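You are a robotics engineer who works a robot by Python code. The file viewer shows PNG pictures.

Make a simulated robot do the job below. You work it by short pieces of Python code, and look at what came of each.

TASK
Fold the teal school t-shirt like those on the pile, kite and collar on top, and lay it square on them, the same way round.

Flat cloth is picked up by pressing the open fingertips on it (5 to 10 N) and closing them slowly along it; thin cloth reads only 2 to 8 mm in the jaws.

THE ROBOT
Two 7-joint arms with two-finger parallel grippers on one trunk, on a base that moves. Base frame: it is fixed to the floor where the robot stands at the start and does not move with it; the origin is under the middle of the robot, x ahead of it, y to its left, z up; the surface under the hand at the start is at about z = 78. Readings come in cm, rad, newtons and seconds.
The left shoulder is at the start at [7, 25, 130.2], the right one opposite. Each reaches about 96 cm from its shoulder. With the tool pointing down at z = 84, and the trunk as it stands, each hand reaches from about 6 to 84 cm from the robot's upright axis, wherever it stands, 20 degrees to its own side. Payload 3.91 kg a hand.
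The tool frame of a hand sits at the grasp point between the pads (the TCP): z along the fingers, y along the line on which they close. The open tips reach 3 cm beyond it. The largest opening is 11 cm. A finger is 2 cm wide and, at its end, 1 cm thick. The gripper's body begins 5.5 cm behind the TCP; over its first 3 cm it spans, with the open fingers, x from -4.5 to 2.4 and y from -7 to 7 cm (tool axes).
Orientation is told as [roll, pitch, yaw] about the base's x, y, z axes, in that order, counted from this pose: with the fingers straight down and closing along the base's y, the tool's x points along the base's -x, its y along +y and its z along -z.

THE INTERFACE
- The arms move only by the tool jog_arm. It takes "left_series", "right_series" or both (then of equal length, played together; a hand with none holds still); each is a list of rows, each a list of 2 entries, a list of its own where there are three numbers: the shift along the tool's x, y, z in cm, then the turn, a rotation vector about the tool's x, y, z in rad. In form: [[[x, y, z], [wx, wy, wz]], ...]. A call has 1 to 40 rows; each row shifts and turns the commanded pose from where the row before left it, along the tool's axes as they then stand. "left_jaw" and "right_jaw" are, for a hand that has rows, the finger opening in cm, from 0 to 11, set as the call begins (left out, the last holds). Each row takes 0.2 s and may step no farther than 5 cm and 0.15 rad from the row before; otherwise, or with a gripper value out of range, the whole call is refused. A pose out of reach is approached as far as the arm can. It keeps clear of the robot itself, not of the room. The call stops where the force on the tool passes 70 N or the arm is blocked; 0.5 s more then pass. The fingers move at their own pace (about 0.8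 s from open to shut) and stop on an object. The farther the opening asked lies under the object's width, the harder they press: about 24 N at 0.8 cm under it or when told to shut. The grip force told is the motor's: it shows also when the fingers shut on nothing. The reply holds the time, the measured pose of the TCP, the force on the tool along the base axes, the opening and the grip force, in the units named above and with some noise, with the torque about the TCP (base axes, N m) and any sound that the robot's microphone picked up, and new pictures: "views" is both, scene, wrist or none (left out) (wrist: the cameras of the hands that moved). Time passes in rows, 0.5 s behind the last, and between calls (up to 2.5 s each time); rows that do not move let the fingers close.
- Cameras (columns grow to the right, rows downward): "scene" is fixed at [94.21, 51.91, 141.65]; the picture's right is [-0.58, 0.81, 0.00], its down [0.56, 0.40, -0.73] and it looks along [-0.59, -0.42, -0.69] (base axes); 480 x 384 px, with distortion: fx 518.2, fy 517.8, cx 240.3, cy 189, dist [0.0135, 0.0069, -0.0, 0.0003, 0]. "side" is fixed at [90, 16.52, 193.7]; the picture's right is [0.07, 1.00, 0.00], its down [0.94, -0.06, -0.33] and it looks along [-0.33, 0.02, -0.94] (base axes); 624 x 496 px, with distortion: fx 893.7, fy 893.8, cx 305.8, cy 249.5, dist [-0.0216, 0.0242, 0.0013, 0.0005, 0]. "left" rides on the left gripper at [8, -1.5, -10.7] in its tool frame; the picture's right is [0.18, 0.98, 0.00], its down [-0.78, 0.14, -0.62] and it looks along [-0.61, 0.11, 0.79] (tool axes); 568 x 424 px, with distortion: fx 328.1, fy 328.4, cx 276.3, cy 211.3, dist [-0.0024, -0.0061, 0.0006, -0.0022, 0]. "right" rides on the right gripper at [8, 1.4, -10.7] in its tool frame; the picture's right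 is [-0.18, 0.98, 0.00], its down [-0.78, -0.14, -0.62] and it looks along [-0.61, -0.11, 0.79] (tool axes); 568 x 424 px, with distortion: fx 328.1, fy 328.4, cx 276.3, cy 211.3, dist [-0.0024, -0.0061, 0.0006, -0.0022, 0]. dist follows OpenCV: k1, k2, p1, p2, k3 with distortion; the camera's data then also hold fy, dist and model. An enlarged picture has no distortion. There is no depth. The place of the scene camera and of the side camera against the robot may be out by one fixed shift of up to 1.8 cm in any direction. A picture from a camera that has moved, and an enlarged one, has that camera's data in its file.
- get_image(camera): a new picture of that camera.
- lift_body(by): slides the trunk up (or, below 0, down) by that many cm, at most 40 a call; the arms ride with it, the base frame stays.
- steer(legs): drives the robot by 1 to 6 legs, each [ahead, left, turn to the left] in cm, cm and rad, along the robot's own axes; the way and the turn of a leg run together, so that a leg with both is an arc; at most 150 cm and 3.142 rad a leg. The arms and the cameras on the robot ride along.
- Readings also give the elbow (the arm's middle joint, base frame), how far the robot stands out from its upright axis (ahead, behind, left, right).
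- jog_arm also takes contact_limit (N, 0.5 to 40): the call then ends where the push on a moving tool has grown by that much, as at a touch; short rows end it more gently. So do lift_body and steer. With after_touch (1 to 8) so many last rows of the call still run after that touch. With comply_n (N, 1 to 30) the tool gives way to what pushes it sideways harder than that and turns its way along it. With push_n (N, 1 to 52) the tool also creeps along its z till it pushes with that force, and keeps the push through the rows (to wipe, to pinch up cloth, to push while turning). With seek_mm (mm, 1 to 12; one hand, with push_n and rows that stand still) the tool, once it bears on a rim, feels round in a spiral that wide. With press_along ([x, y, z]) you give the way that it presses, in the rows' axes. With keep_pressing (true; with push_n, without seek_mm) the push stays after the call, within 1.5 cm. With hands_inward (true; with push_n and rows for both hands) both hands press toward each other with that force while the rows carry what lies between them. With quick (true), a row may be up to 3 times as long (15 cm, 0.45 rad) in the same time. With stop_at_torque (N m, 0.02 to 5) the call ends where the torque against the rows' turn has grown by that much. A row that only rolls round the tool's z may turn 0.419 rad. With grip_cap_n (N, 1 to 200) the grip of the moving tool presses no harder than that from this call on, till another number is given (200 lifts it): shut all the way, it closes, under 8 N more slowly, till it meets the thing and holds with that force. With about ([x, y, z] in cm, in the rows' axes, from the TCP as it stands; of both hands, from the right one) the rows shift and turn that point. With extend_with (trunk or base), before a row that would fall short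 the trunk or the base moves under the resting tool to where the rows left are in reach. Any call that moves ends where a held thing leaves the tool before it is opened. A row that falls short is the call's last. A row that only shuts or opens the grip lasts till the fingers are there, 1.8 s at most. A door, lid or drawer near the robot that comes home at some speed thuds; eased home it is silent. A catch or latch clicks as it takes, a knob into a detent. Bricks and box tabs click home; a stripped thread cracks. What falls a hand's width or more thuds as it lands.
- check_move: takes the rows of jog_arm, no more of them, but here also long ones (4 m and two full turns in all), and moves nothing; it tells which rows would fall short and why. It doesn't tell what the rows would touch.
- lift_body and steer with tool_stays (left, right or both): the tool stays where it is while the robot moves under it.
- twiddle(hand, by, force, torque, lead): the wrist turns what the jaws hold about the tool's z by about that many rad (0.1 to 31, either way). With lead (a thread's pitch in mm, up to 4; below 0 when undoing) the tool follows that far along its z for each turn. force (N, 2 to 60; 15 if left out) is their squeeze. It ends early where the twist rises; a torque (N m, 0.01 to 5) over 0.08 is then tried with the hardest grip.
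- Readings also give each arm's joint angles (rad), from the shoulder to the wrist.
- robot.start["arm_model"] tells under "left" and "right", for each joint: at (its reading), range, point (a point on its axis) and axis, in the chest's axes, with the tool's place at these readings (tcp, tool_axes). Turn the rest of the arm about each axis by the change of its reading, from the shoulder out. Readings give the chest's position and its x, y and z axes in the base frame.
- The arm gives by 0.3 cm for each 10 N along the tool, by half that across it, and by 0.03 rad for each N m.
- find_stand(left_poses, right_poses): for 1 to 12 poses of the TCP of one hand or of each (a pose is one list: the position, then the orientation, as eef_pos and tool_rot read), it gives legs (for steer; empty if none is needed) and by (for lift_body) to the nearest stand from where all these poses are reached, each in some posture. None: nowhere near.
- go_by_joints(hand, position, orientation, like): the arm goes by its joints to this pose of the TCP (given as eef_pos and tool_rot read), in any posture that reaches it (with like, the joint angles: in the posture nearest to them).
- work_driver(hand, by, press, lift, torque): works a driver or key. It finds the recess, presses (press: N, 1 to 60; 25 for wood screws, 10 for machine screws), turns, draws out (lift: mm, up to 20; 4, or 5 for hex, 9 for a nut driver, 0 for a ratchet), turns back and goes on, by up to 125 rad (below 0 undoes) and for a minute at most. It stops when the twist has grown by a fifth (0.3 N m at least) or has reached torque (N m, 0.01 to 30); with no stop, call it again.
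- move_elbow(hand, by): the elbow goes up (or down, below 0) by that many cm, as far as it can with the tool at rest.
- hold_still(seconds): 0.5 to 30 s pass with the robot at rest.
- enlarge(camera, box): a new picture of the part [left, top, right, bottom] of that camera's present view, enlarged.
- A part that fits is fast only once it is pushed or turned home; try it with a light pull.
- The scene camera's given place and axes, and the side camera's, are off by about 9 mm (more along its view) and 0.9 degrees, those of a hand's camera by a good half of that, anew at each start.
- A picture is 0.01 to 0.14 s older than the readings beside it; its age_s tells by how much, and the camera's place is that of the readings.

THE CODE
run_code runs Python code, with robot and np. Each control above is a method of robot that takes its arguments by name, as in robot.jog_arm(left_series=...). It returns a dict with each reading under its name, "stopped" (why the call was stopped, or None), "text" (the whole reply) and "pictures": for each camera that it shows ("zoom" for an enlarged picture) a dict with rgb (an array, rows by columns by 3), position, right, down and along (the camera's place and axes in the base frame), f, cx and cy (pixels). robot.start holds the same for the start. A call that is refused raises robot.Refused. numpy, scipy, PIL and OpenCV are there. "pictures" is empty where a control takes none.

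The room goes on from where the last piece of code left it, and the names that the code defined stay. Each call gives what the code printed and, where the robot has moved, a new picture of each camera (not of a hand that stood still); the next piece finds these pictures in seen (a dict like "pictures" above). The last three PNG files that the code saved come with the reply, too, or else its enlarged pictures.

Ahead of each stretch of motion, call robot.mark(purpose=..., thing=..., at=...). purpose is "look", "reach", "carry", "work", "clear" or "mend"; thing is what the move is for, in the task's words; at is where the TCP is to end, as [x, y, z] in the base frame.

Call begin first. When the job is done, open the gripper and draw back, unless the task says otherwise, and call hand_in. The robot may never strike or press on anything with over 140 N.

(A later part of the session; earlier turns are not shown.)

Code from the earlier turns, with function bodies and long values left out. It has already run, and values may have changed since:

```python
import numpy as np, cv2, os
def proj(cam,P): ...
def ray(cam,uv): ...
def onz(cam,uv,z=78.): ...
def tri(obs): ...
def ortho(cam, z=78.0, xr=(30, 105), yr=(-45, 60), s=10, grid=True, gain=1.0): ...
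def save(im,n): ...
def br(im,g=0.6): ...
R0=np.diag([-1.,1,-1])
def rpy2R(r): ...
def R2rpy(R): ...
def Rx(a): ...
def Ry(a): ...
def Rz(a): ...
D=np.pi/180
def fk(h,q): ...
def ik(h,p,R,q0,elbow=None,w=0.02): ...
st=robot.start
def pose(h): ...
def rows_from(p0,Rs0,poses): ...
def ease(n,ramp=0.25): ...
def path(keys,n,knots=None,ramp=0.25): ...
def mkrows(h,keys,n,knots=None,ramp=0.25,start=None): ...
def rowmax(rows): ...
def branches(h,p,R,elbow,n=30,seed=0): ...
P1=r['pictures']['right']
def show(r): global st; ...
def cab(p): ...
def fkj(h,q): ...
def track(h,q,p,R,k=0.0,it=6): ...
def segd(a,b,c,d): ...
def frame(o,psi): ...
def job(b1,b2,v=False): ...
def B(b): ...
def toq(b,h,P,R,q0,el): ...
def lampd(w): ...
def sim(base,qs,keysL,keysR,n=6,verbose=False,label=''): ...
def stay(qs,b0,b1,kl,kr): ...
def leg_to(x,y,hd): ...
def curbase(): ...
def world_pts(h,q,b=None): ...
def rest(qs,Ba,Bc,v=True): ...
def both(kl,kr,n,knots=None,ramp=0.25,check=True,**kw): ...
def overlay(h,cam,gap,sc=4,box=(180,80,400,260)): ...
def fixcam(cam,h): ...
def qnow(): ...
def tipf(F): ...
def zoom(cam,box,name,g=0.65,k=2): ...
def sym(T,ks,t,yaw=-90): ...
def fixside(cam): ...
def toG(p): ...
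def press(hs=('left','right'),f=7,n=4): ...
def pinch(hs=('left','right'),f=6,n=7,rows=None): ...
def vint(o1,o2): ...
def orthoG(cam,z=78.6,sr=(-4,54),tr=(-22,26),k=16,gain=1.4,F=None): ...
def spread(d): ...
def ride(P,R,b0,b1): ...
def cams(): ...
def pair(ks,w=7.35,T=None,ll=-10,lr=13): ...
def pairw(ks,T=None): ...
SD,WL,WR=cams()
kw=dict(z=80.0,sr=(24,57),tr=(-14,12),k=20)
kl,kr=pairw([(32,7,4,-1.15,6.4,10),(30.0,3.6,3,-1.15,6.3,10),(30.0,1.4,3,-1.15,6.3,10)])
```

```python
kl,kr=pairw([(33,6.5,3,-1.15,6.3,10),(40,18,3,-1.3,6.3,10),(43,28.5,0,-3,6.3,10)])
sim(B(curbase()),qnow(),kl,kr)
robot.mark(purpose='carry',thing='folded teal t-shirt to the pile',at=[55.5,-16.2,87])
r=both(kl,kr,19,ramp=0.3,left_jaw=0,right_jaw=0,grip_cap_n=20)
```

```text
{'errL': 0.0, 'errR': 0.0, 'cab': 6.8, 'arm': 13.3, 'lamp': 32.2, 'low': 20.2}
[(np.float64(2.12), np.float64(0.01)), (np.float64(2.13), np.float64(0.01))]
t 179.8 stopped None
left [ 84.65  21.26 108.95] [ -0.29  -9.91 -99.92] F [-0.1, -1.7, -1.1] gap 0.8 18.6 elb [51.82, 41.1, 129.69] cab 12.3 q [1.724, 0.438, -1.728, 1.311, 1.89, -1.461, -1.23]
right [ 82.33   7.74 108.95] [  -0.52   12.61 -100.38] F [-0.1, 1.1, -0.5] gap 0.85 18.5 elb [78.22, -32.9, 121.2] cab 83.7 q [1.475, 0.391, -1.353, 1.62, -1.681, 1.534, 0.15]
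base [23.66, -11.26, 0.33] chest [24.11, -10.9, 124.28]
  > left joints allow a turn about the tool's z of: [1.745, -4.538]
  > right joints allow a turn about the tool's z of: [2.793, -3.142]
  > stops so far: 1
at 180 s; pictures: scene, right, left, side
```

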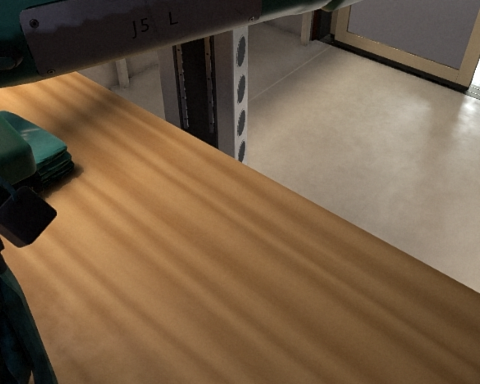

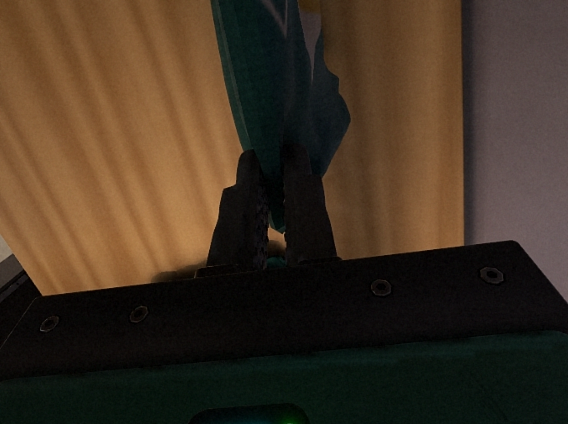

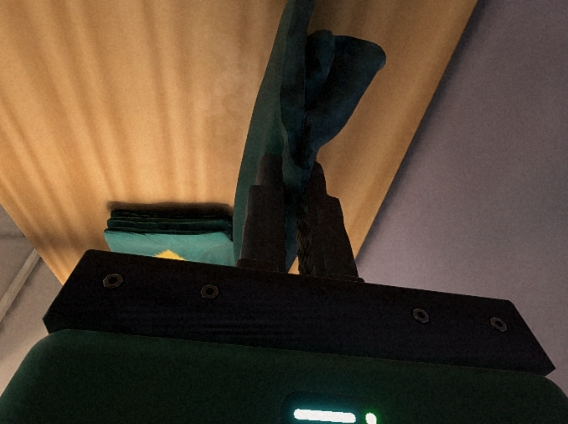

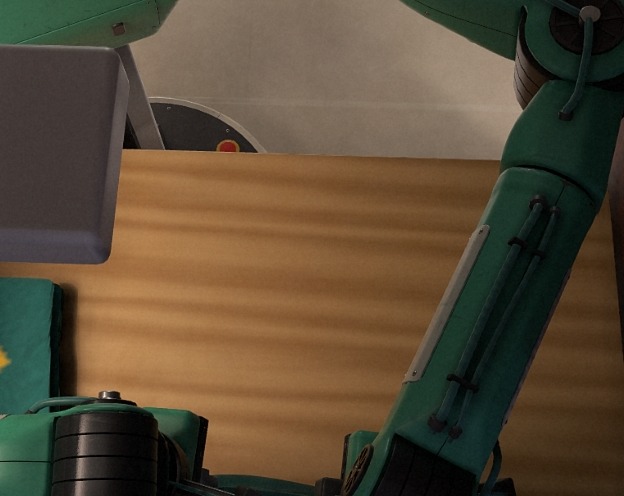

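```python
zoom('left',[200,0,420,200],'z1.png',0.4);zoom('right',[180,0,400,240],'z2.png',0.4)
Pf=frame((51.0,-22.0),-2.5*D);TP=tipf(Pf)
ks=[(30,30,0,0,6.3,10),(30,24,0,0,6.3,10),(15,17,0,0,6.3,10),(4.4,6.5,0,0,6.3,10)]
kl,kr=pairw(ks,TP)
for Bd in (curbase(),(18,-4,5,124),(15,0,0,124),(15,0,0,132)):
    print(Bd)
    k0=pairw([(32,30,0,15,6.3,10)],TP)
    qs=sim(B(curbase()),qnow(),k0[0],k0[1],verbose=True)
    qs=stay(qs,curbase(),Bd,k0[0][0],k0[1][0])
    sim(B(Bd),qs,kl,kr,verbose=True)
```

```text
(24.11, -10.9, 18.907607239317166, 124.28)
    L [ 1.76  0.09 -1.71  1.32  1.91 -1.37 -0.75] [ 58.96  28.89 131.74]  R [ 1.43  0.94 -1.26  1.94 -1.53  1.57 -0.21] [ 72.11 -54.1  121.44] lamp 31
    {'errL': 0.0, 'errR': 0.0, 'cab': 13.8, 'arm': 13.7, 'lamp': 30.7, 'low': 34.1}
    L [ 1.77 -0.19 -1.69  1.21  1.91 -1.35 -0.58] [ 61.42  17.91 132.04]  R [ 1.38  1.34 -1.21  2.08 -1.42  1.54 -0.45] [ 61.22 -65.51 122.88] lamp 30
    L [ 1.69 -0.2  -1.76  1.22  1.86 -1.27 -0.57] [ 61.9   17.87 128.94]  R [ 1.28  1.35 -1.28  2.09 -1.51  1.41 -0.47] [ 60.67 -65.81 121.84] lamp 31
    L [ 1.7  -0.1  -1.88  1.75  1.67 -1.06 -0.14] [ 61.35  22.09 128.83]  R [ 1.15  1.49 -1.44  2.44 -1.7   1.2  -0.27] [ 55.85 -68.61 122.41] lamp 34
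    L [ 1.58 -0.15 -2.09  1.95  1.33 -0.92  0.23] [ 61.94  19.97 123.72]  R [ 1.1   1.41 -1.94  2.44 -2.14  0.88 -0.08] [ 57.86 -67.33 119.82] lamp 35
    {'errL': 0.0, 'errR': 4.6, 'cab': 25.4, 'arm': 13.8, 'lamp': 30.5, 'low': 32.8}
(18, -4, 5, 124)
    L [ 1.76  0.09 -1.71  1.32  1.91 -1.37 -0.75] [ 58.96  28.89 131.74]  R [ 1.43  0.94 -1.26  1.94 -1.53  1.57 -0.21] [ 72.11 -54.1  121.44] lamp 31
    {'errL': 0.0, 'errR': 0.0, 'cab': 13.8, 'arm': 13.7, 'lamp': 30.7, 'low': 34.1}
    L [ 1.76 -0.12 -1.72  1.05  1.91 -1.37 -0.57] [ 61.62  18.1  131.2 ]  R [ 1.43  0.98 -1.24  1.68 -1.47  1.63 -0.73] [ 53.27 -58.35 121.37] lamp 31
    L [ 1.68 -0.12 -1.77  1.06  1.87 -1.29 -0.56] [ 62.06  18.09 128.1 ]  R [ 1.34  0.99 -1.28  1.69 -1.53  1.52 -0.75] [ 52.65 -58.64 119.28] lamp 32
    L [ 1.68 -0.01 -1.88  1.62  1.7  -1.08 -0.12] [ 62.17  22.45 128.08]  R [ 1.17  1.23 -1.34  2.16 -1.65  1.33 -0.53] [ 44.17 -64.11 118.49] lamp 34
    L [ 1.57 -0.07 -2.06  1.82  1.4  -0.92  0.24] [ 62.36  20.06 123.42]  R [ 0.93  1.31 -1.5   2.34 -2.    1.09 -0.37] [ 39.97 -65.58 116.71] lamp 35
    {'errL': 0.0, 'errR': 0.0, 'cab': 23.9, 'arm': 13.8, 'lamp': 30.6, 'low': 29.7}
(15, 0, 0, 124)
    L [ 1.76  0.09 -1.71  1.32  1.91 -1.37 -0.75] [ 58.96  28.89 131.74]  R [ 1.43  0.94 -1.26  1.94 -1.53  1.57 -0.21] [ 72.11 -54.1  121.44] lamp 31
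    {'errL': 0.0, 'errR': 0.0, 'cab': 13.8, 'arm': 13.7, 'lamp': 30.7, 'low': 34.1}
    L [ 1.74 -0.14 -1.73  0.9   1.92 -1.39 -0.61] [ 60.33  17.27 130.48]  R [ 1.46  0.84 -1.26  1.47 -1.49  1.65 -0.89] [ 49.67 -53.55 121.53] lamp 31
    L [ 1.66 -0.14 -1.77  0.91  1.88 -1.31 -0.6 ] [ 60.73  17.33 127.38]  R [ 1.37  0.84 -1.29  1.48 -1.53  1.56 -0.91] [ 49.11 -53.79 119.15] lamp 32
    L [ 1.67 -0.01 -1.88  1.51  1.72 -1.09 -0.14] [ 61.36  22.52 127.54]  R [ 1.2   1.12 -1.33  1.99 -1.61  1.38 -0.69] [ 39.56 -60.33 117.52] lamp 35
    L [ 1.57 -0.07 -2.05  1.71  1.46 -0.92  0.21] [ 61.32  20.36 123.21]  R [ 0.97  1.24 -1.46  2.19 -1.87  1.13 -0.57] [ 33.97 -62.35 115.84] lamp 36
    {'errL': 0.0, 'errR': 0.0, 'cab': 24.1, 'arm': 13.8, 'lamp': 30.6, 'low': 28.8}
(15, 0, 0, 132)
    L [ 1.76  0.09 -1.71  1.32  1.91 -1.37 -0.75] [ 58.96  28.89 131.74]  R [ 1.43  0.94 -1.26  1.94 -1.53  1.57 -0.21] [ 72.11 -54.1  121.44] lamp 31
    {'errL': 0.0, 'errR': 0.0, 'cab': 13.8, 'arm': 13.7, 'lamp': 30.7, 'low': 34.1}
    L [ 1.63 -0.14 -1.78  0.91  1.86 -1.29 -0.61] [ 60.8   17.27 134.18]  R [ 1.35  0.85 -1.3   1.47 -1.54  1.52 -0.92] [ 48.97 -53.81 126.47] lamp 29
    L [ 1.55 -0.16 -1.82  0.88  1.82 -1.23 -0.62] [ 60.72  16.71 130.82]  R [ 1.27  0.84 -1.33  1.45 -1.59  1.43 -0.95] [ 48.68 -53.54 124.15] lamp 29
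    L [ 1.55 -0.04 -1.96  1.45  1.63 -1.01 -0.14] [ 61.4   21.42 130.61]  R [ 1.09  1.09 -1.39  1.92 -1.71  1.24 -0.73] [ 39.68 -59.68 122.88] lamp 32
    L [ 1.42 -0.1  -2.13  1.6   1.35 -0.86  0.19] [ 60.61  19.26 125.35]  R [ 0.86  1.16 -1.52  2.06 -1.99  1.   -0.59] [ 35.06 -61.08 120.57] lamp 33
    {'errL': 0.0, 'errR': 0.0, 'cab': 24.1, 'arm': 13.8, 'lamp': 28.9, 'low': 33.6}
at 181 s; pictures: z1.png, z2.png
```

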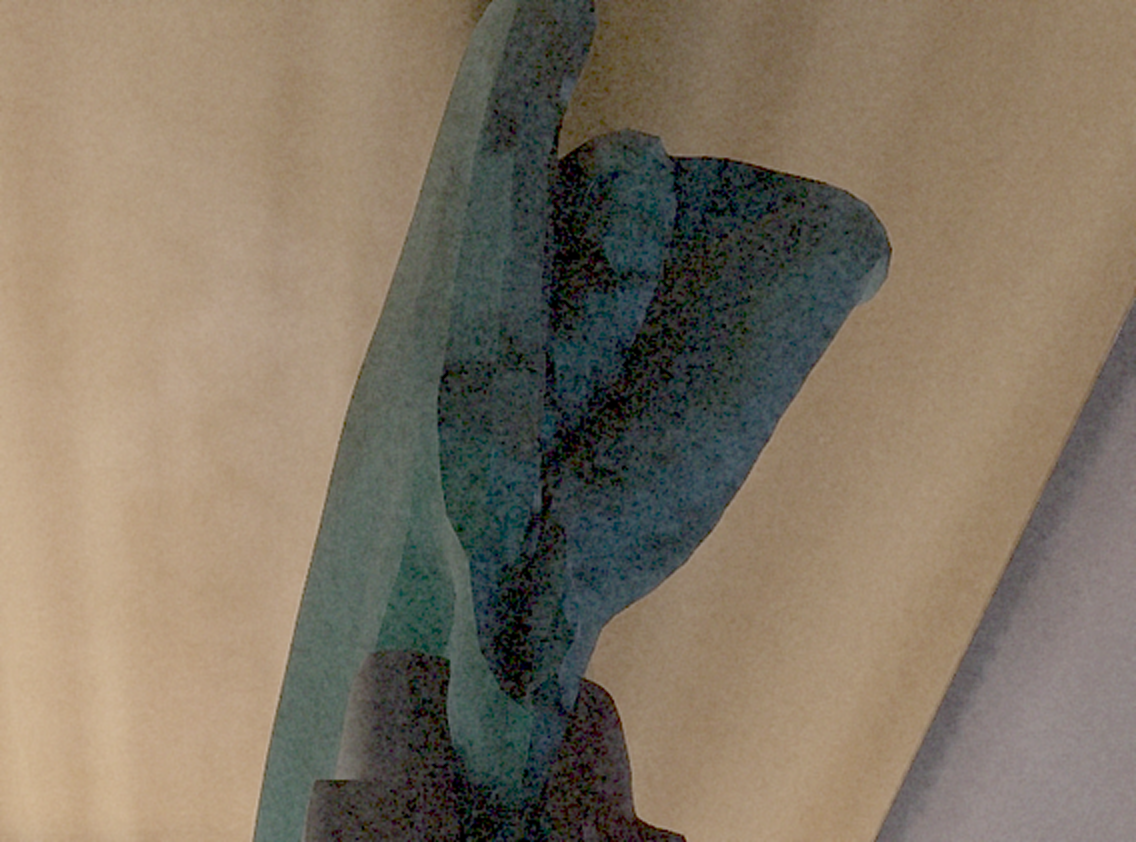

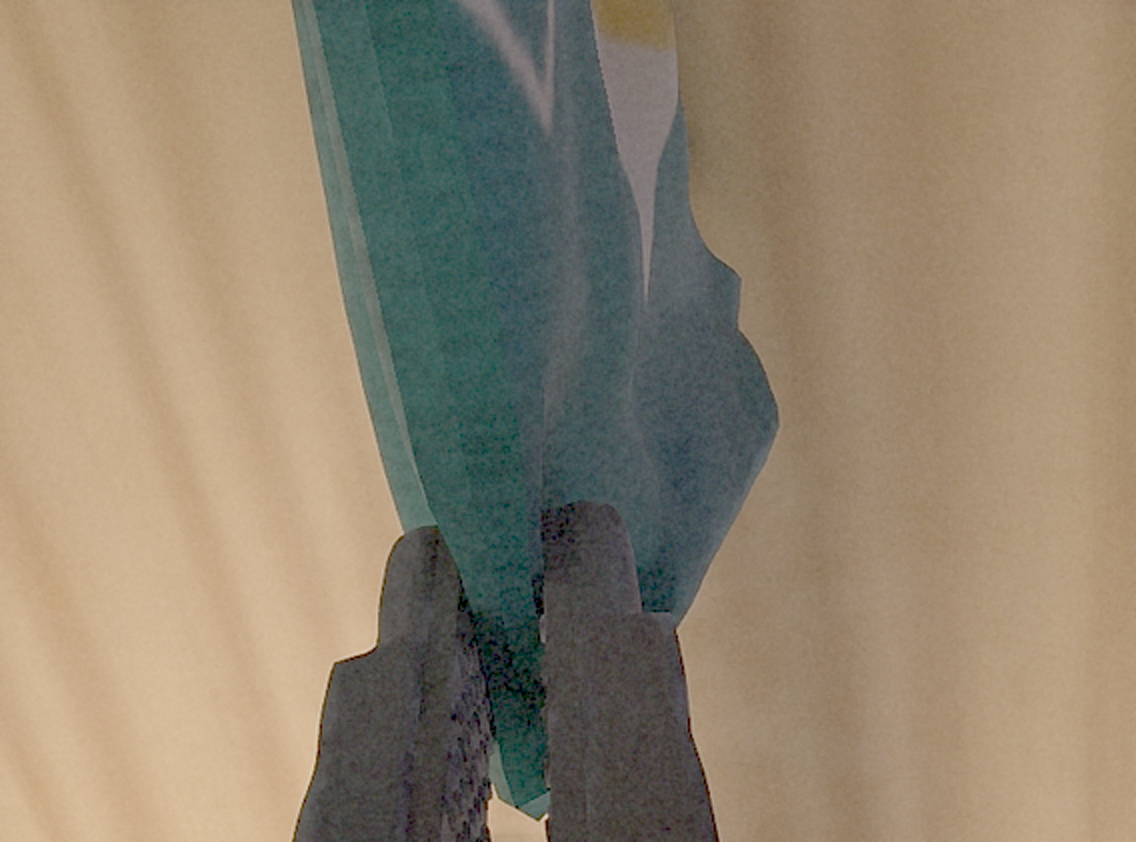

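```python
Be=(14,2,0,124)
b=curbase()
for u in (0.3,0.6,1):
    bb=tuple(np.array(b)+(np.array(Be)-np.array(b))*u);print('cab',cab(ride(np.array(st['left_elbow']),R0,b,bb)[0]))
robot.mark(purpose='carry',thing='folded teal t-shirt to the pile',at=[55.5,-16.2,87])
r=robot.steer(legs=[leg_to(*Be[:3])]);show(r)
kl,kr=pairw([(29.5,28,5,0,6.3,10)],TP)
sim(B(curbase()),qnow(),kl,kr,verbose=True)
r=both(kl,kr,16,ramp=0.35)
```

```text
cab 11.221919507916475
cab 10.663516243310845
cab 10.662653513406617
t 183.0 stopped None
left [ 82.11  13.07 108.92] [  -0.29   -9.91 -118.6 ] F [-0.7, -1.7, -0.9] gap 0.8 19.0 elb [57.39, 42.4, 129.71] cab 10.4 q [1.724, 0.436, -1.728, 1.309, 1.89, -1.461, -1.23]
right [ 75.49   0.98 108.94] [  -0.52   12.72 -119.  ] F [0.5, 1.1, -0.3] gap 0.82 18.6 elb [58.4, -36.2, 121.11] cab 88.9 q [1.475, 0.393, -1.353, 1.621, -1.681, 1.532, 0.145]
base [13.8, 2.16, -0.004] chest [14.36, 2.22, 124.29]
  > stops so far: 1
    L [ 1.72 -0.16 -1.76  0.93  1.83 -1.3  -0.53] [ 59.71  18.45 129.96]  R [ 1.42  0.9  -1.28  1.52 -1.54  1.54 -0.91] [ 46.79 -53.26 121.09] lamp 32
    {'errL': 0.0, 'errR': 0.0, 'cab': 13.8, 'arm': 13.4, 'lamp': 32.0, 'low': 33.9}
[(np.float64(2.47), np.float64(0.04)), (np.float64(2.64), np.float64(0.038))]
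t 187.9 stopped None
left [ 80.38 -16.4  109.04] [  4.98  -9.91 -92.48] F [0.1, -1.4, -0.8] gap 0.78 19.0 elb [59.51, 19.01, 130.21] cab 33.6 q [1.728, -0.159, -1.745, 0.956, 1.822, -1.304, -0.518]
right [ 79.82 -30.16 108.95] [  4.81  13.01 -92.59] F [0.1, 0.7, -0.2] gap 0.82 18.3 elb [46.52, -53.29, 120.98] cab 107.2 q [1.417, 0.916, -1.257, 1.548, -1.546, 1.552, -0.895]
base [13.8, 2.15, -0.004] chest [14.34, 1.95, 124.34]
  > left joints allow a turn about the tool's z of: [2.443, -3.665]
  > right joints allow a turn about the tool's z of: [3.84, -2.094]
  > stops so far: 1
at 188 s; pictures: scene, right, left, side
```

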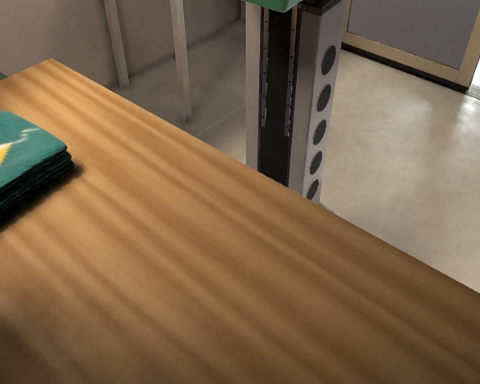

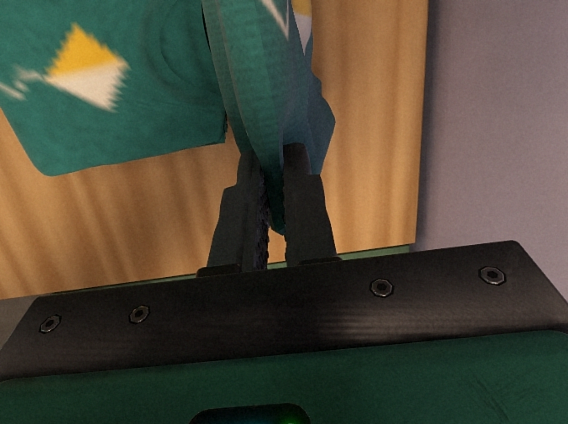

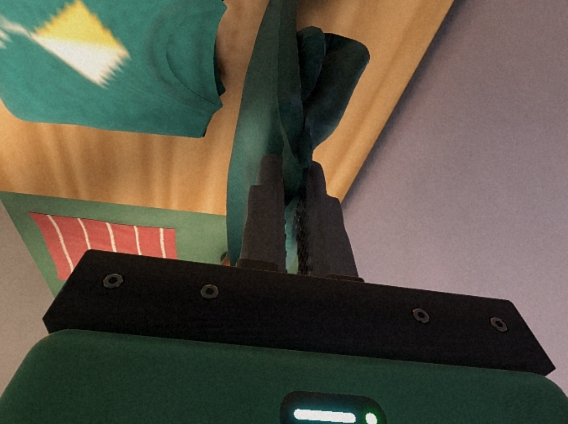

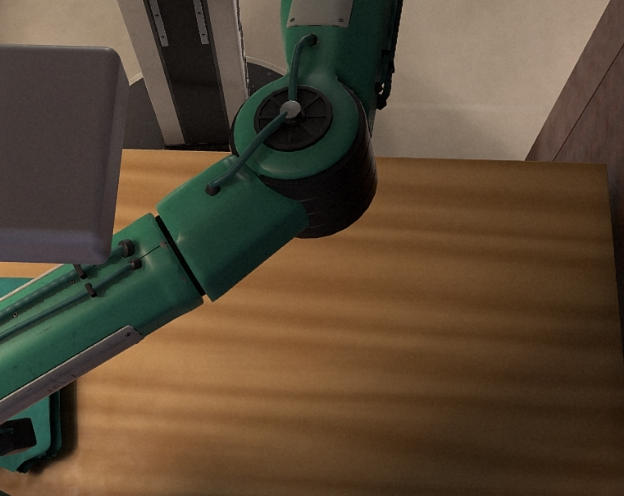

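```python
SD,WL,WR=cams();PF=((51.0,-22.0),-2.5*D)
for n,a,b,c in (('kite top',(129,57),(129,65),(227,207)),('white',(102,87),(111,111),(183,187)),('foot',(31,34),(45,77),(210,132)),('far right corner',(203,137),(223,141),(167,256))):
    P,e=tri([(WL,a),(WR,b),(fixcam(P1,'right'),c)]);print(n,P,e)
kw=dict(z=83.2,sr=(-4,31),tr=(-13,13),k=18,F=PF)
save(np.hstack([orthoG(WL,gain=1.3,**kw),orthoG(WR,gain=1.6,**kw),orthoG(fixcam(P1,'right'),gain=1.3,**kw)]),'z3.png')
```

```text
kite top [ 67.04 -22.44  83.4 ] [array([-1.4, -3.9]), array([0.7, 4.7]), array([1.2, 1.9])]
white [ 63.42 -26.3   83.37] [array([-3.3, -1.9]), array([2.4, 4.1]), array([3.1, 1.3])]
foot [ 57.95 -21.55  82.9 ] [array([-4. , -4.1]), array([2.5, 6. ]), array([3.2, 2.5])]
far right corner [ 74.01 -32.51  82.56] [array([-1.4,  0.1]), array([0.9, 3.4]), array([ 3.5, -0. ])]
at 188 s; pictures: z3.png
```

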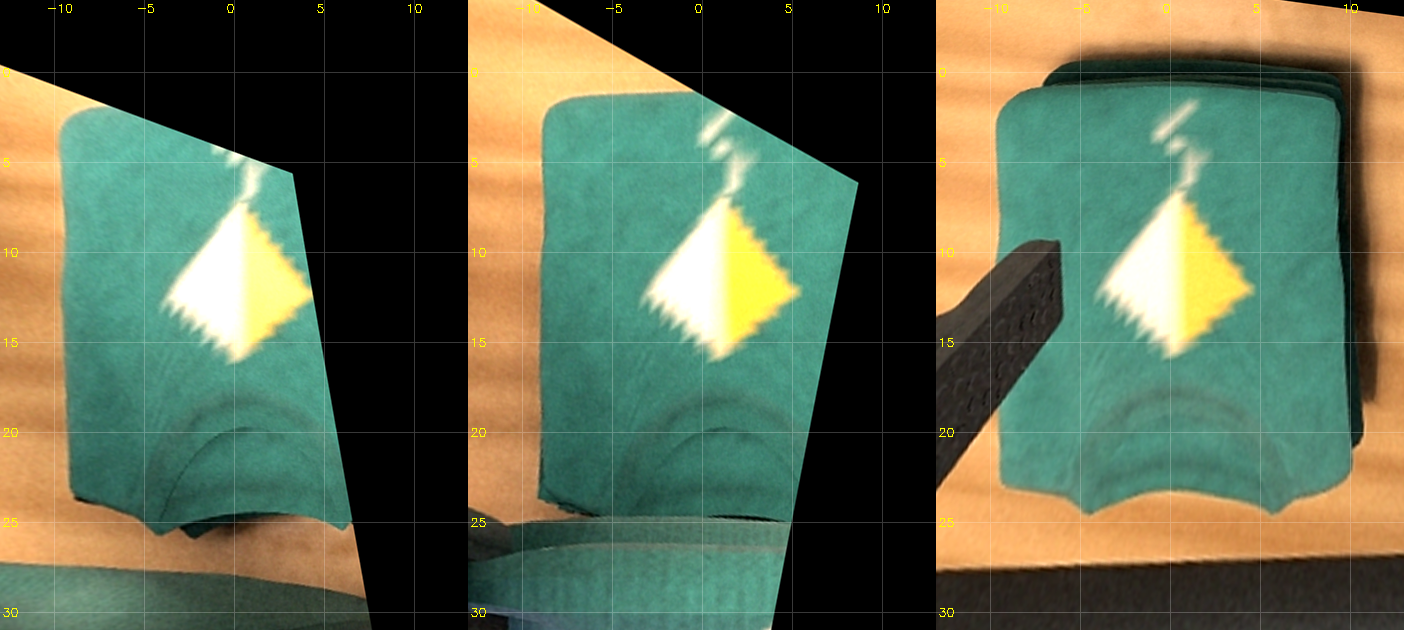

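```python
PF=((51.65,-21.83),-1.7*D);Pf=frame(*PF);TP=tipf(Pf)
ks=[(31,25.5,9,0,6.3,10),(30,22,9,0,6.3,10),(23.5,20.6,6,0,6.3,10),(15.5,17.2,3,0,6.3,10),(9.8,12.3,2,0,6.3,10),(7,9.3,2,0,6.3,10)]
kl,kr=pairw(ks,TP)
sim(B(curbase()),qnow(),kl,kr,verbose=True)
robot.mark(purpose='carry',thing='folded teal t-shirt onto the pile',at=list(TP(4.4,6.3,6.4,-90,2,-10)[0]))
r=both(kl,kr,26,ramp=0.2)
```

```text
L [ 1.69 -0.15 -1.79  0.94  1.76 -1.22 -0.51] [ 59.95  18.67 128.78]  R [ 1.38  0.87 -1.27  1.5  -1.62  1.45 -0.93] [ 47.41 -52.78 119.75] lamp 33
    L [ 1.65 -0.14 -1.82  0.99  1.73 -1.17 -0.47] [ 60.18  19.13 127.26]  R [ 1.32  0.89 -1.29  1.54 -1.64  1.39 -0.92] [ 46.51 -53.35 118.43] lamp 35
    L [ 1.67 -0.08 -1.84  1.22  1.72 -1.15 -0.31] [ 60.53  21.6  127.92]  R [ 1.28  1.   -1.3   1.73 -1.62  1.39 -0.83] [ 42.99 -56.   118.26] lamp 35
    L [ 1.66 -0.04 -1.88  1.45  1.67 -1.09 -0.11] [ 60.72  22.92 127.43]  R [ 1.2   1.13 -1.33  1.95 -1.63  1.34 -0.75] [ 38.45 -58.6  117.95] lamp 36
    L [ 1.61 -0.06 -1.95  1.58  1.57 -1.02  0.05] [ 60.77  22.48 125.56]  R [ 1.1   1.2  -1.38  2.07 -1.72  1.23 -0.7 ] [ 35.18 -59.94 117.34] lamp 36
    L [ 1.58 -0.08 -1.99  1.63  1.5  -0.98  0.14] [ 60.71  21.78 124.19]  R [ 1.03  1.24 -1.42  2.12 -1.79  1.16 -0.67] [ 33.72 -60.41 116.94] lamp 38
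    {'errL': 0.0, 'errR': 0.0, 'cab': 29.6, 'arm': 13.8, 'lamp': 32.6, 'low': 29.9}
[(np.float64(1.76), np.float64(0.029)), (np.float64(1.77), np.float64(0.028))]
t 193.8 stopped None
left [ 58.75 -15.19  90.24] [  2.12 -10.08 -91.79] F [0.1, -1.2, -0.4] gap 0.78 18.7 elb [60.4, 21.81, 124.91] cab 30.7 q [1.606, -0.091, -2.005, 1.63, 1.51, -0.96, 0.147]
right [ 58.46 -29.04  90.13] [  2.29  13.18 -91.79] F [0.4, 0.7, 0.0] gap 0.8 18.9 elb [33.4, -60.19, 117.49] cab 115.4 q [1.058, 1.257, -1.442, 2.133, -1.791, 1.143, -0.667]
base [13.8, 2.15, -0.004] chest [14.18, 1.91, 124.26]
  > left joints allow a turn about the tool's z of: [3.142, -3.316]
  > right joints allow a turn about the tool's z of: [3.665, -2.269]
  > stops so far: 1
at 194 s; pictures: scene, right, left, side
```

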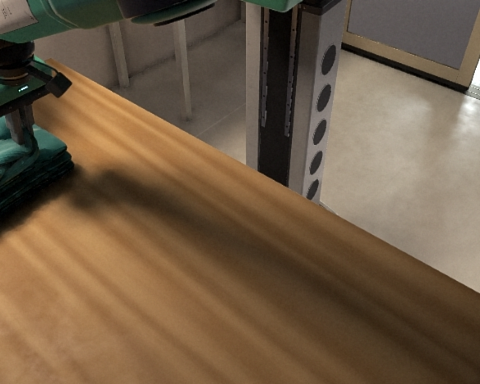

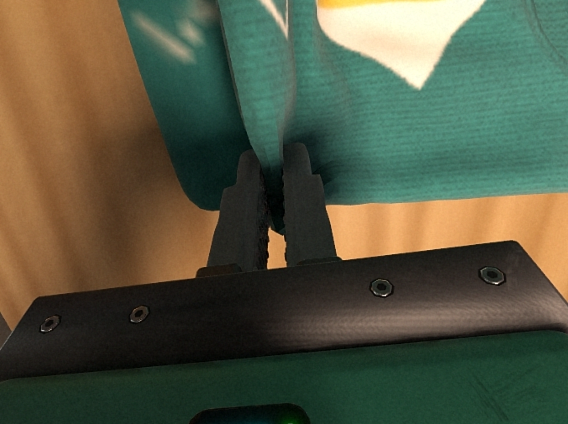

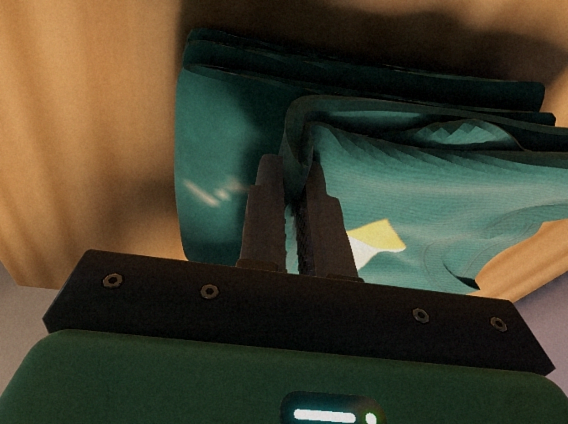

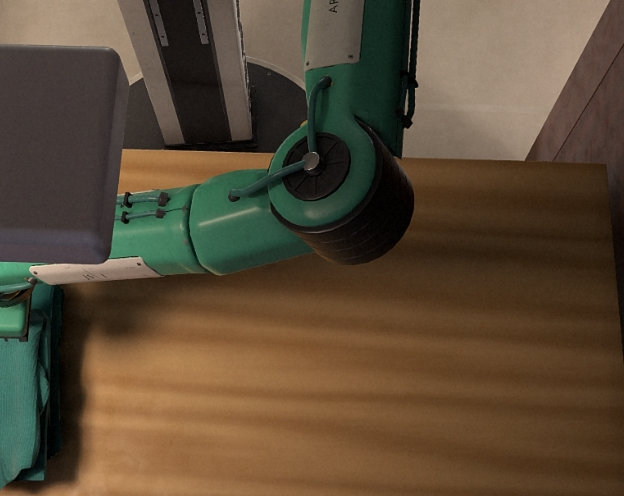

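```python
print(seen.keys())
SD,WL,WR=cams()
from PIL import Image
Image.fromarray(seen['side']['rgb']).resize((1248,992)).save('a_side.png')
Image.fromarray(np.hstack([seen['left']['rgb'],seen['right']['rgb']])).save('a_wr.png')
Image.fromarray(seen['scene']['rgb']).resize((960,768)).save('a_scene.png')
```

```text
dict_keys(['scene', 'right', 'left', 'side'])
at 194 s; pictures: a_side.png, a_wr.png, a_scene.png
```

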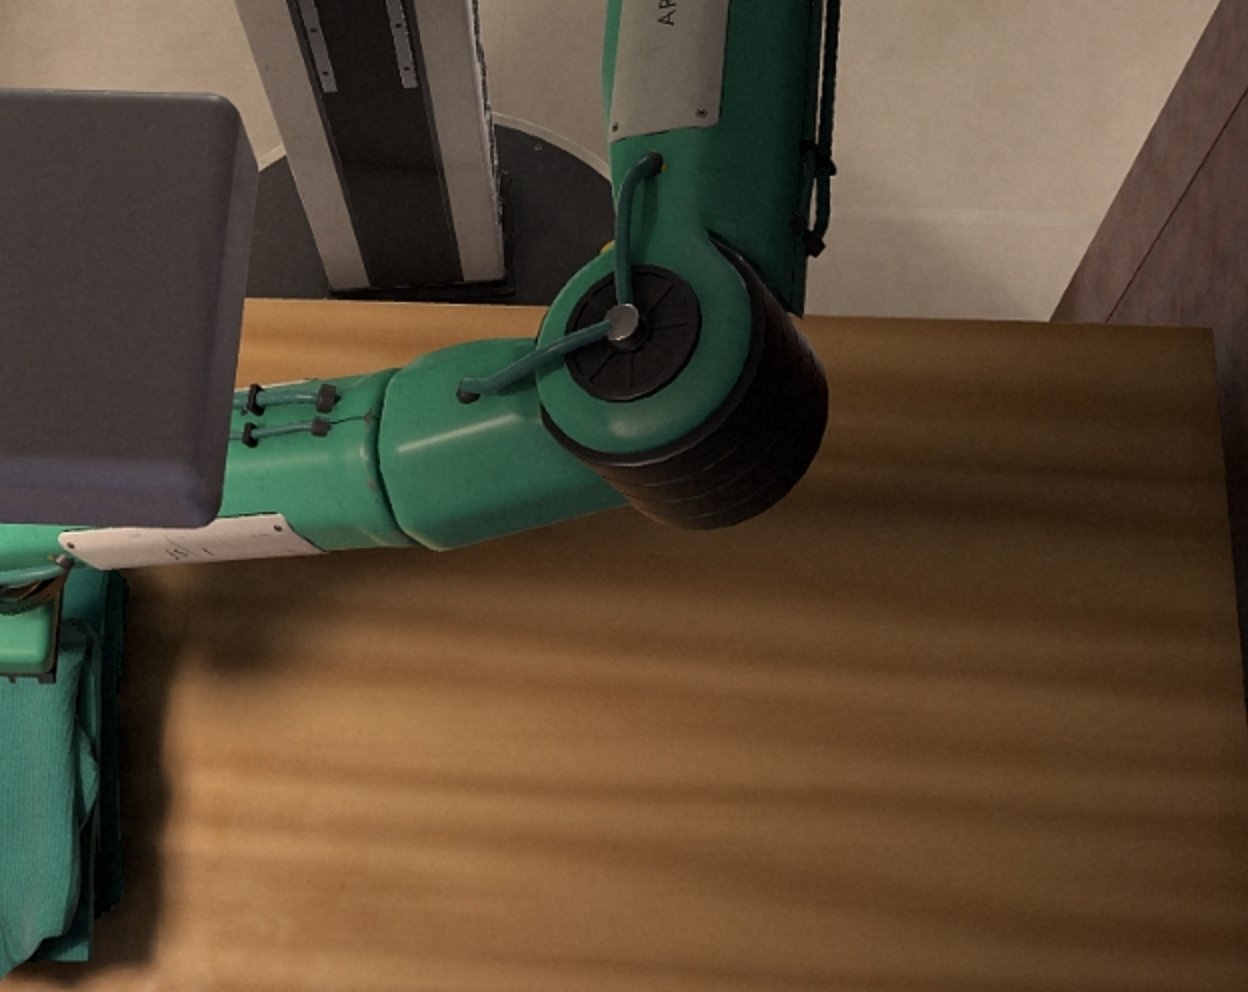

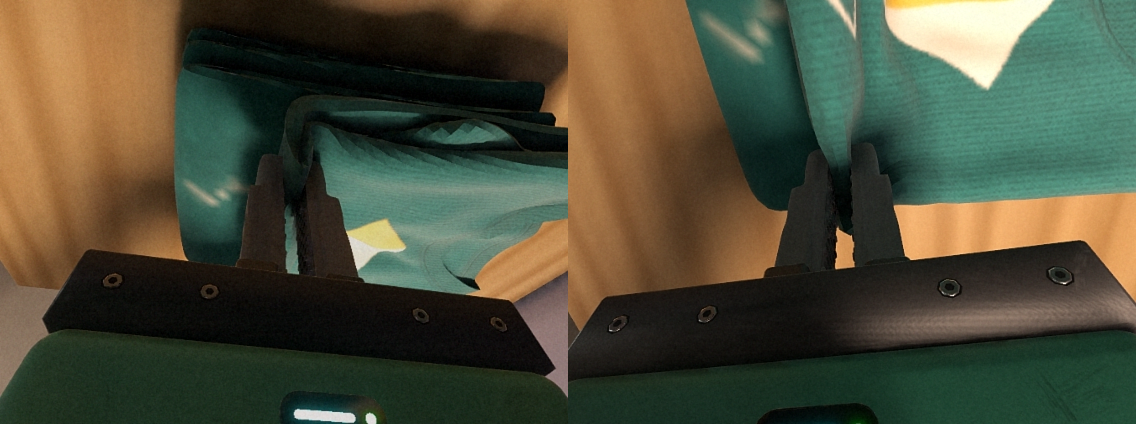

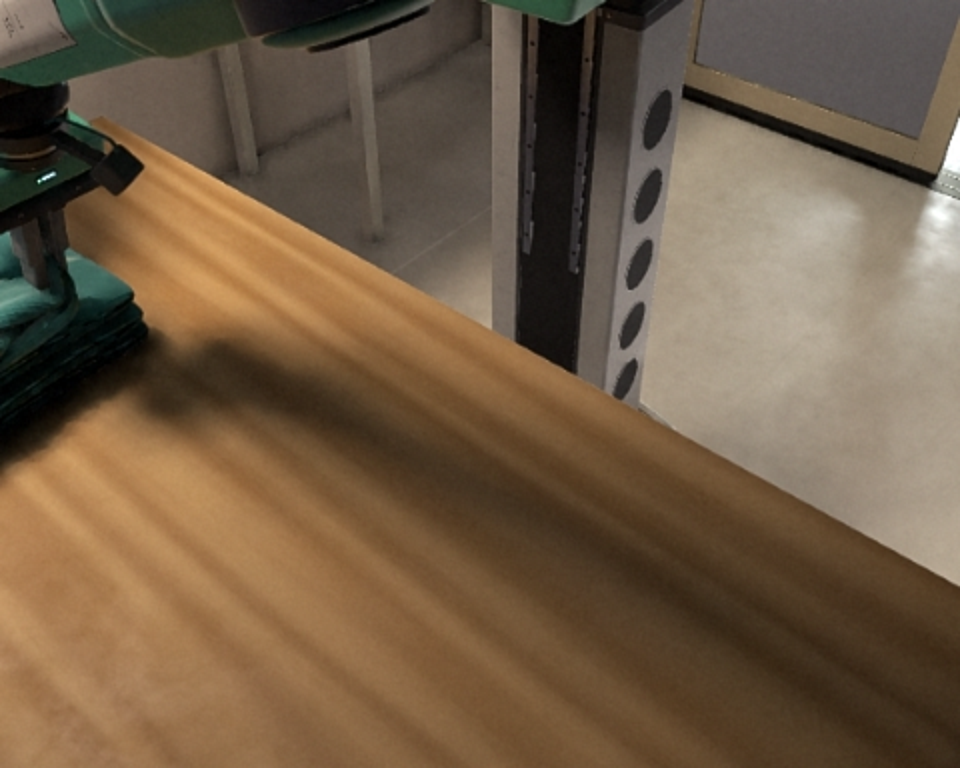

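```python
a=orthoG(WL,83.3,(-4,32),(-16,16),k=18,gain=1.5,F=PF)
b=orthoG(WR,83.3,(-4,32),(-16,16),k=18,gain=1.2,F=PF)
c=orthoG(SD,83.3,(-4,32),(-16,16),k=18,gain=1.8,F=PF)
save(np.hstack([a,b,c]),'o.png')
z1=zoom('left',[150,10,568,320],'zl.png',0.6,2)
z2=zoom('right',[100,0,568,300],'zr.png',0.8,2)
print(WL['position'],WR['position'])
```

```text
[56.65 -5.25 99.08] [ 59.63 -23.98 102.51]
at 194 s; pictures: o.png, zl.png, zr.png
```

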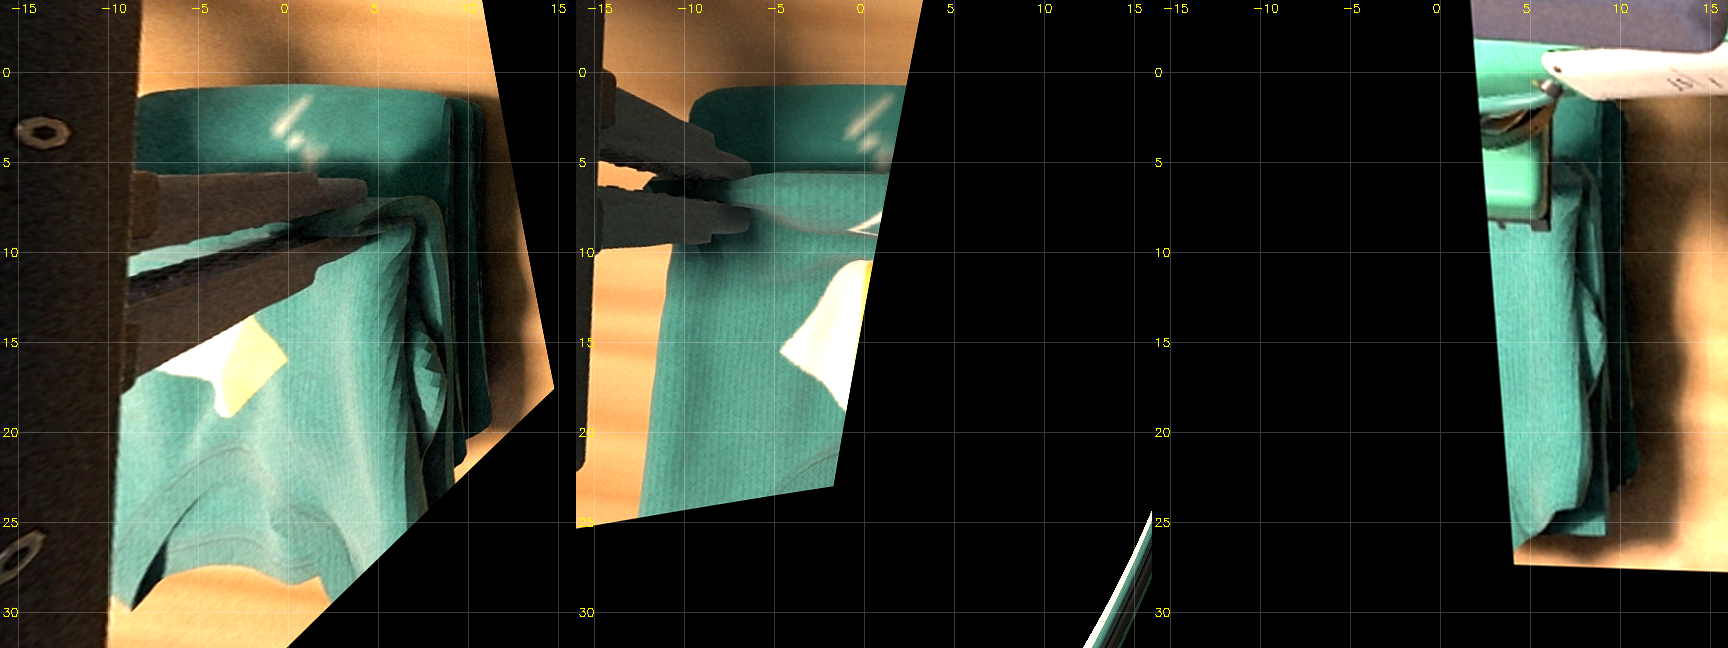

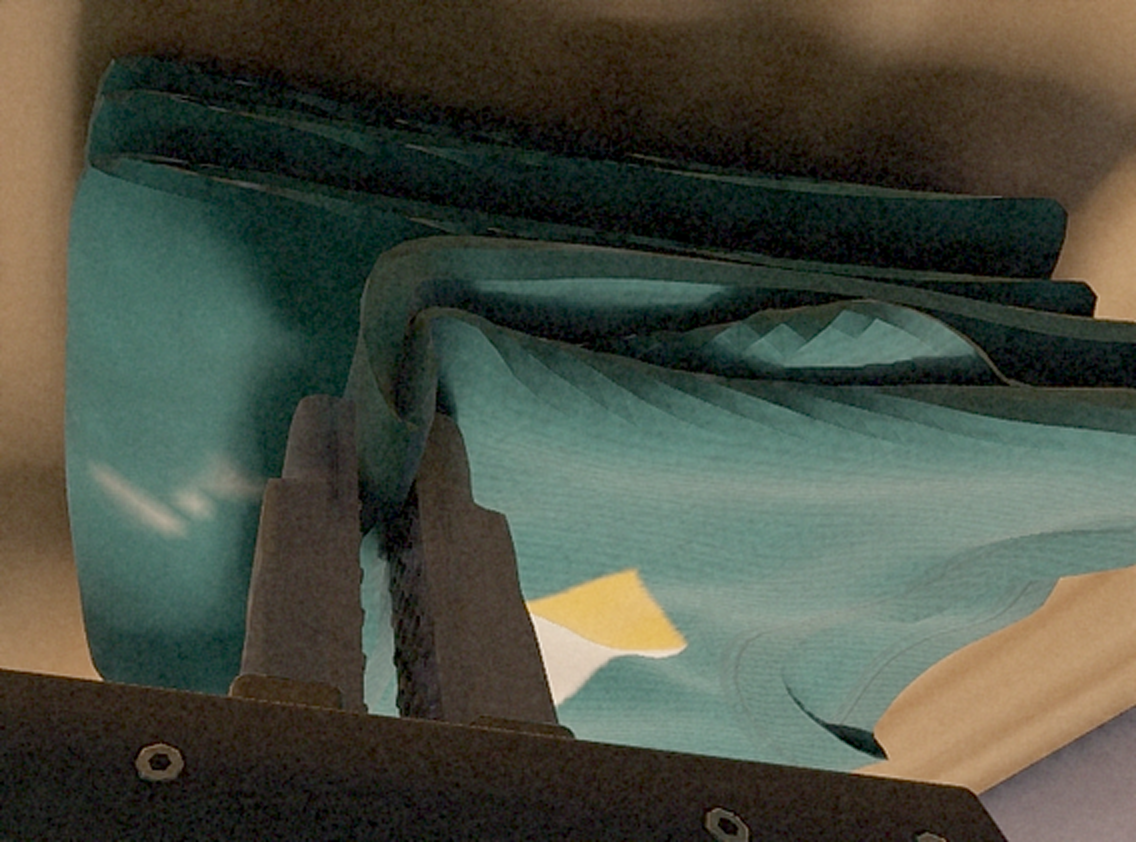

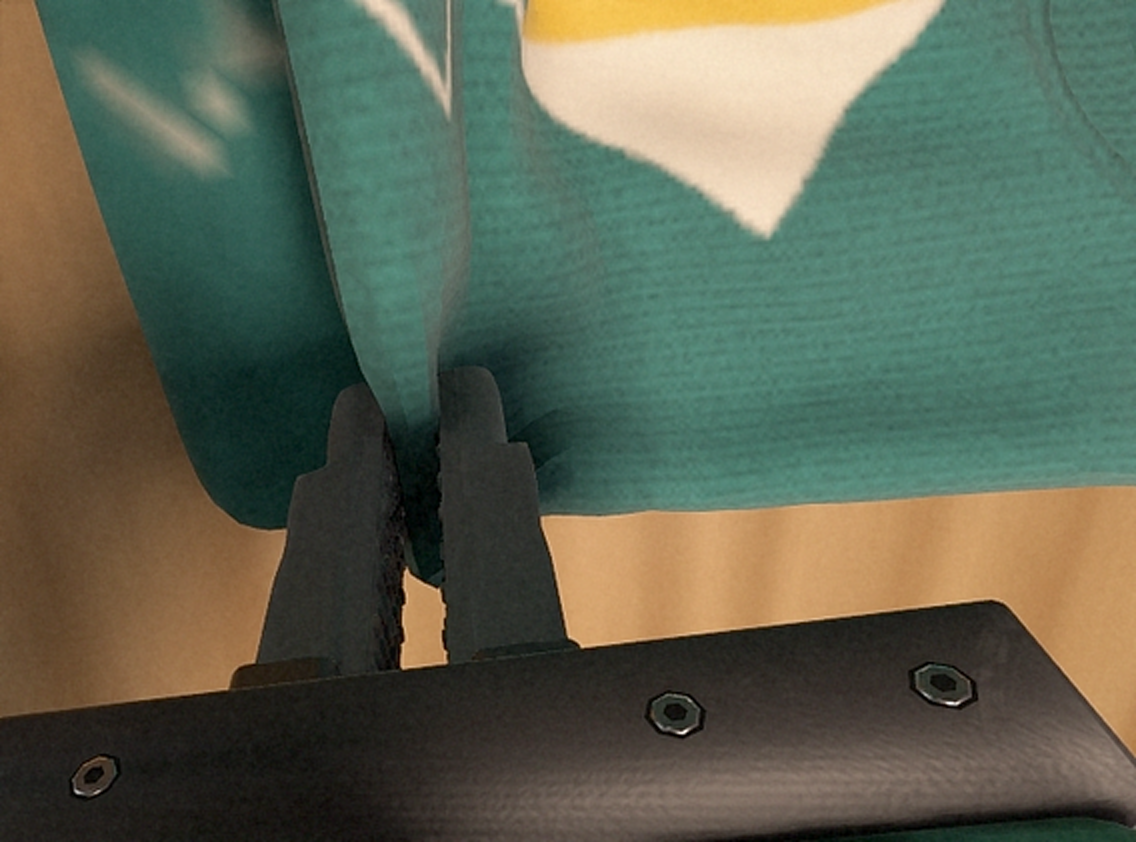

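```python
kl=[TP(4.25,6.35,6.5,-89,2,-10)];kr=[TP(4.6,-6.25,6.5,-89,2,13)]
robot.mark(purpose='carry',thing='teal school t-shirt',at=[float(v) for v in kl[-1][0]])
r=both(kl,kr,6)
```

```text
[(np.float64(0.78), np.float64(0.004)), (np.float64(0.74), np.float64(0.004))]
t 195.4 stopped None
left [ 56.2  -15.15  87.91] [  2.18 -10.14 -90.93] F [4.8, -1.9, 10.4] gap 0.88 20.6 elb [60.31, 21.01, 123.51] cab 31.5 q [1.573, -0.112, -2.039, 1.667, 1.431, -0.941, 0.253]
right [ 56.07 -28.88  87.77] [  2.81  12.78 -90.3 ] F [4.1, 0.4, 7.8] gap 0.85 19.3 elb [32.39, -60.48, 117.19] cab 115.8 q [1.0, 1.276, -1.471, 2.166, -1.869, 1.089, -0.656]
base [13.82, 2.15, -0.004] chest [14.16, 2.01, 124.29]
  > left joints allow a turn about the tool's z of: [3.142, -2.793]
  > right joints allow a turn about the tool's z of: [3.665, -2.269]
  > stops so far: 1
at 196 s; pictures: scene, right, left, side
```

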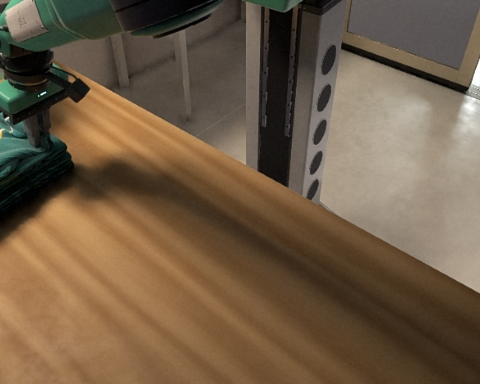

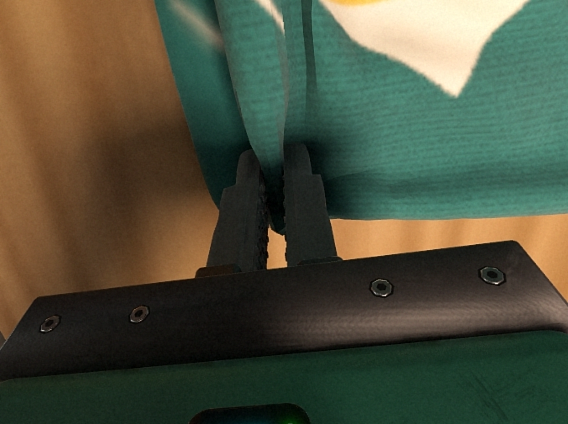

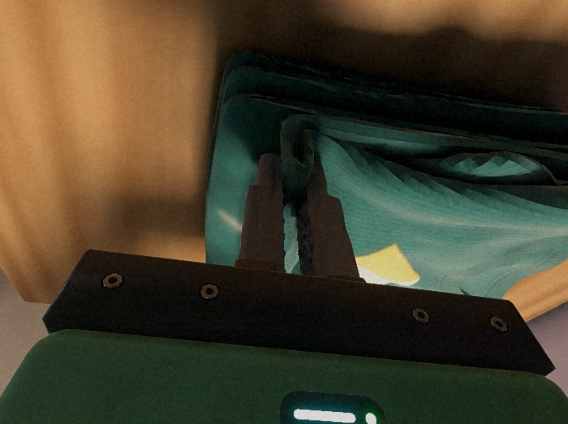

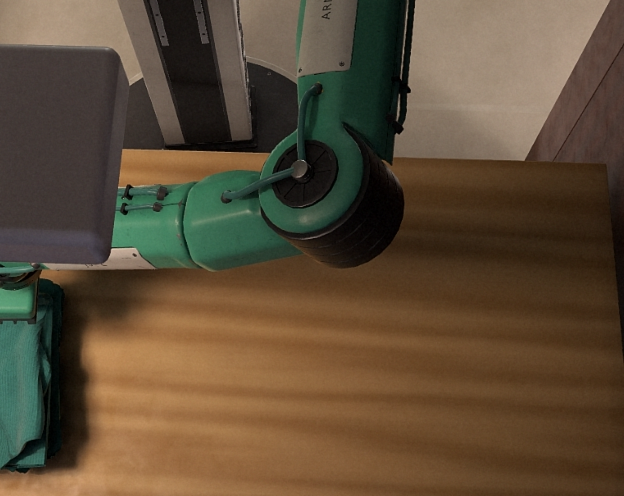

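```python
SD,WL,WR=cams()
a=orthoG(WL,83.3,(-4,32),(-16,16),k=18,gain=1.7,F=PF)
b=orthoG(WR,83.3,(-4,32),(-16,16),k=18,gain=1.2,F=PF)
c=orthoG(SD,83.3,(-4,32),(-16,16),k=18,gain=1.8,F=PF)
save(np.hstack([a,b,c]),'o.png')
z1=zoom('side',[0,270,160,490],'zs.png',0.55,2)
z2=zoom('scene',[0,90,130,240],'zc.png',0.5,2)
print(WL['position'],WR['position'])
```

```text
[53.91 -5.24 96.75] [ 57.04 -23.72 100.1 ]
at 196 s; pictures: o.png, zs.png, zc.png
```

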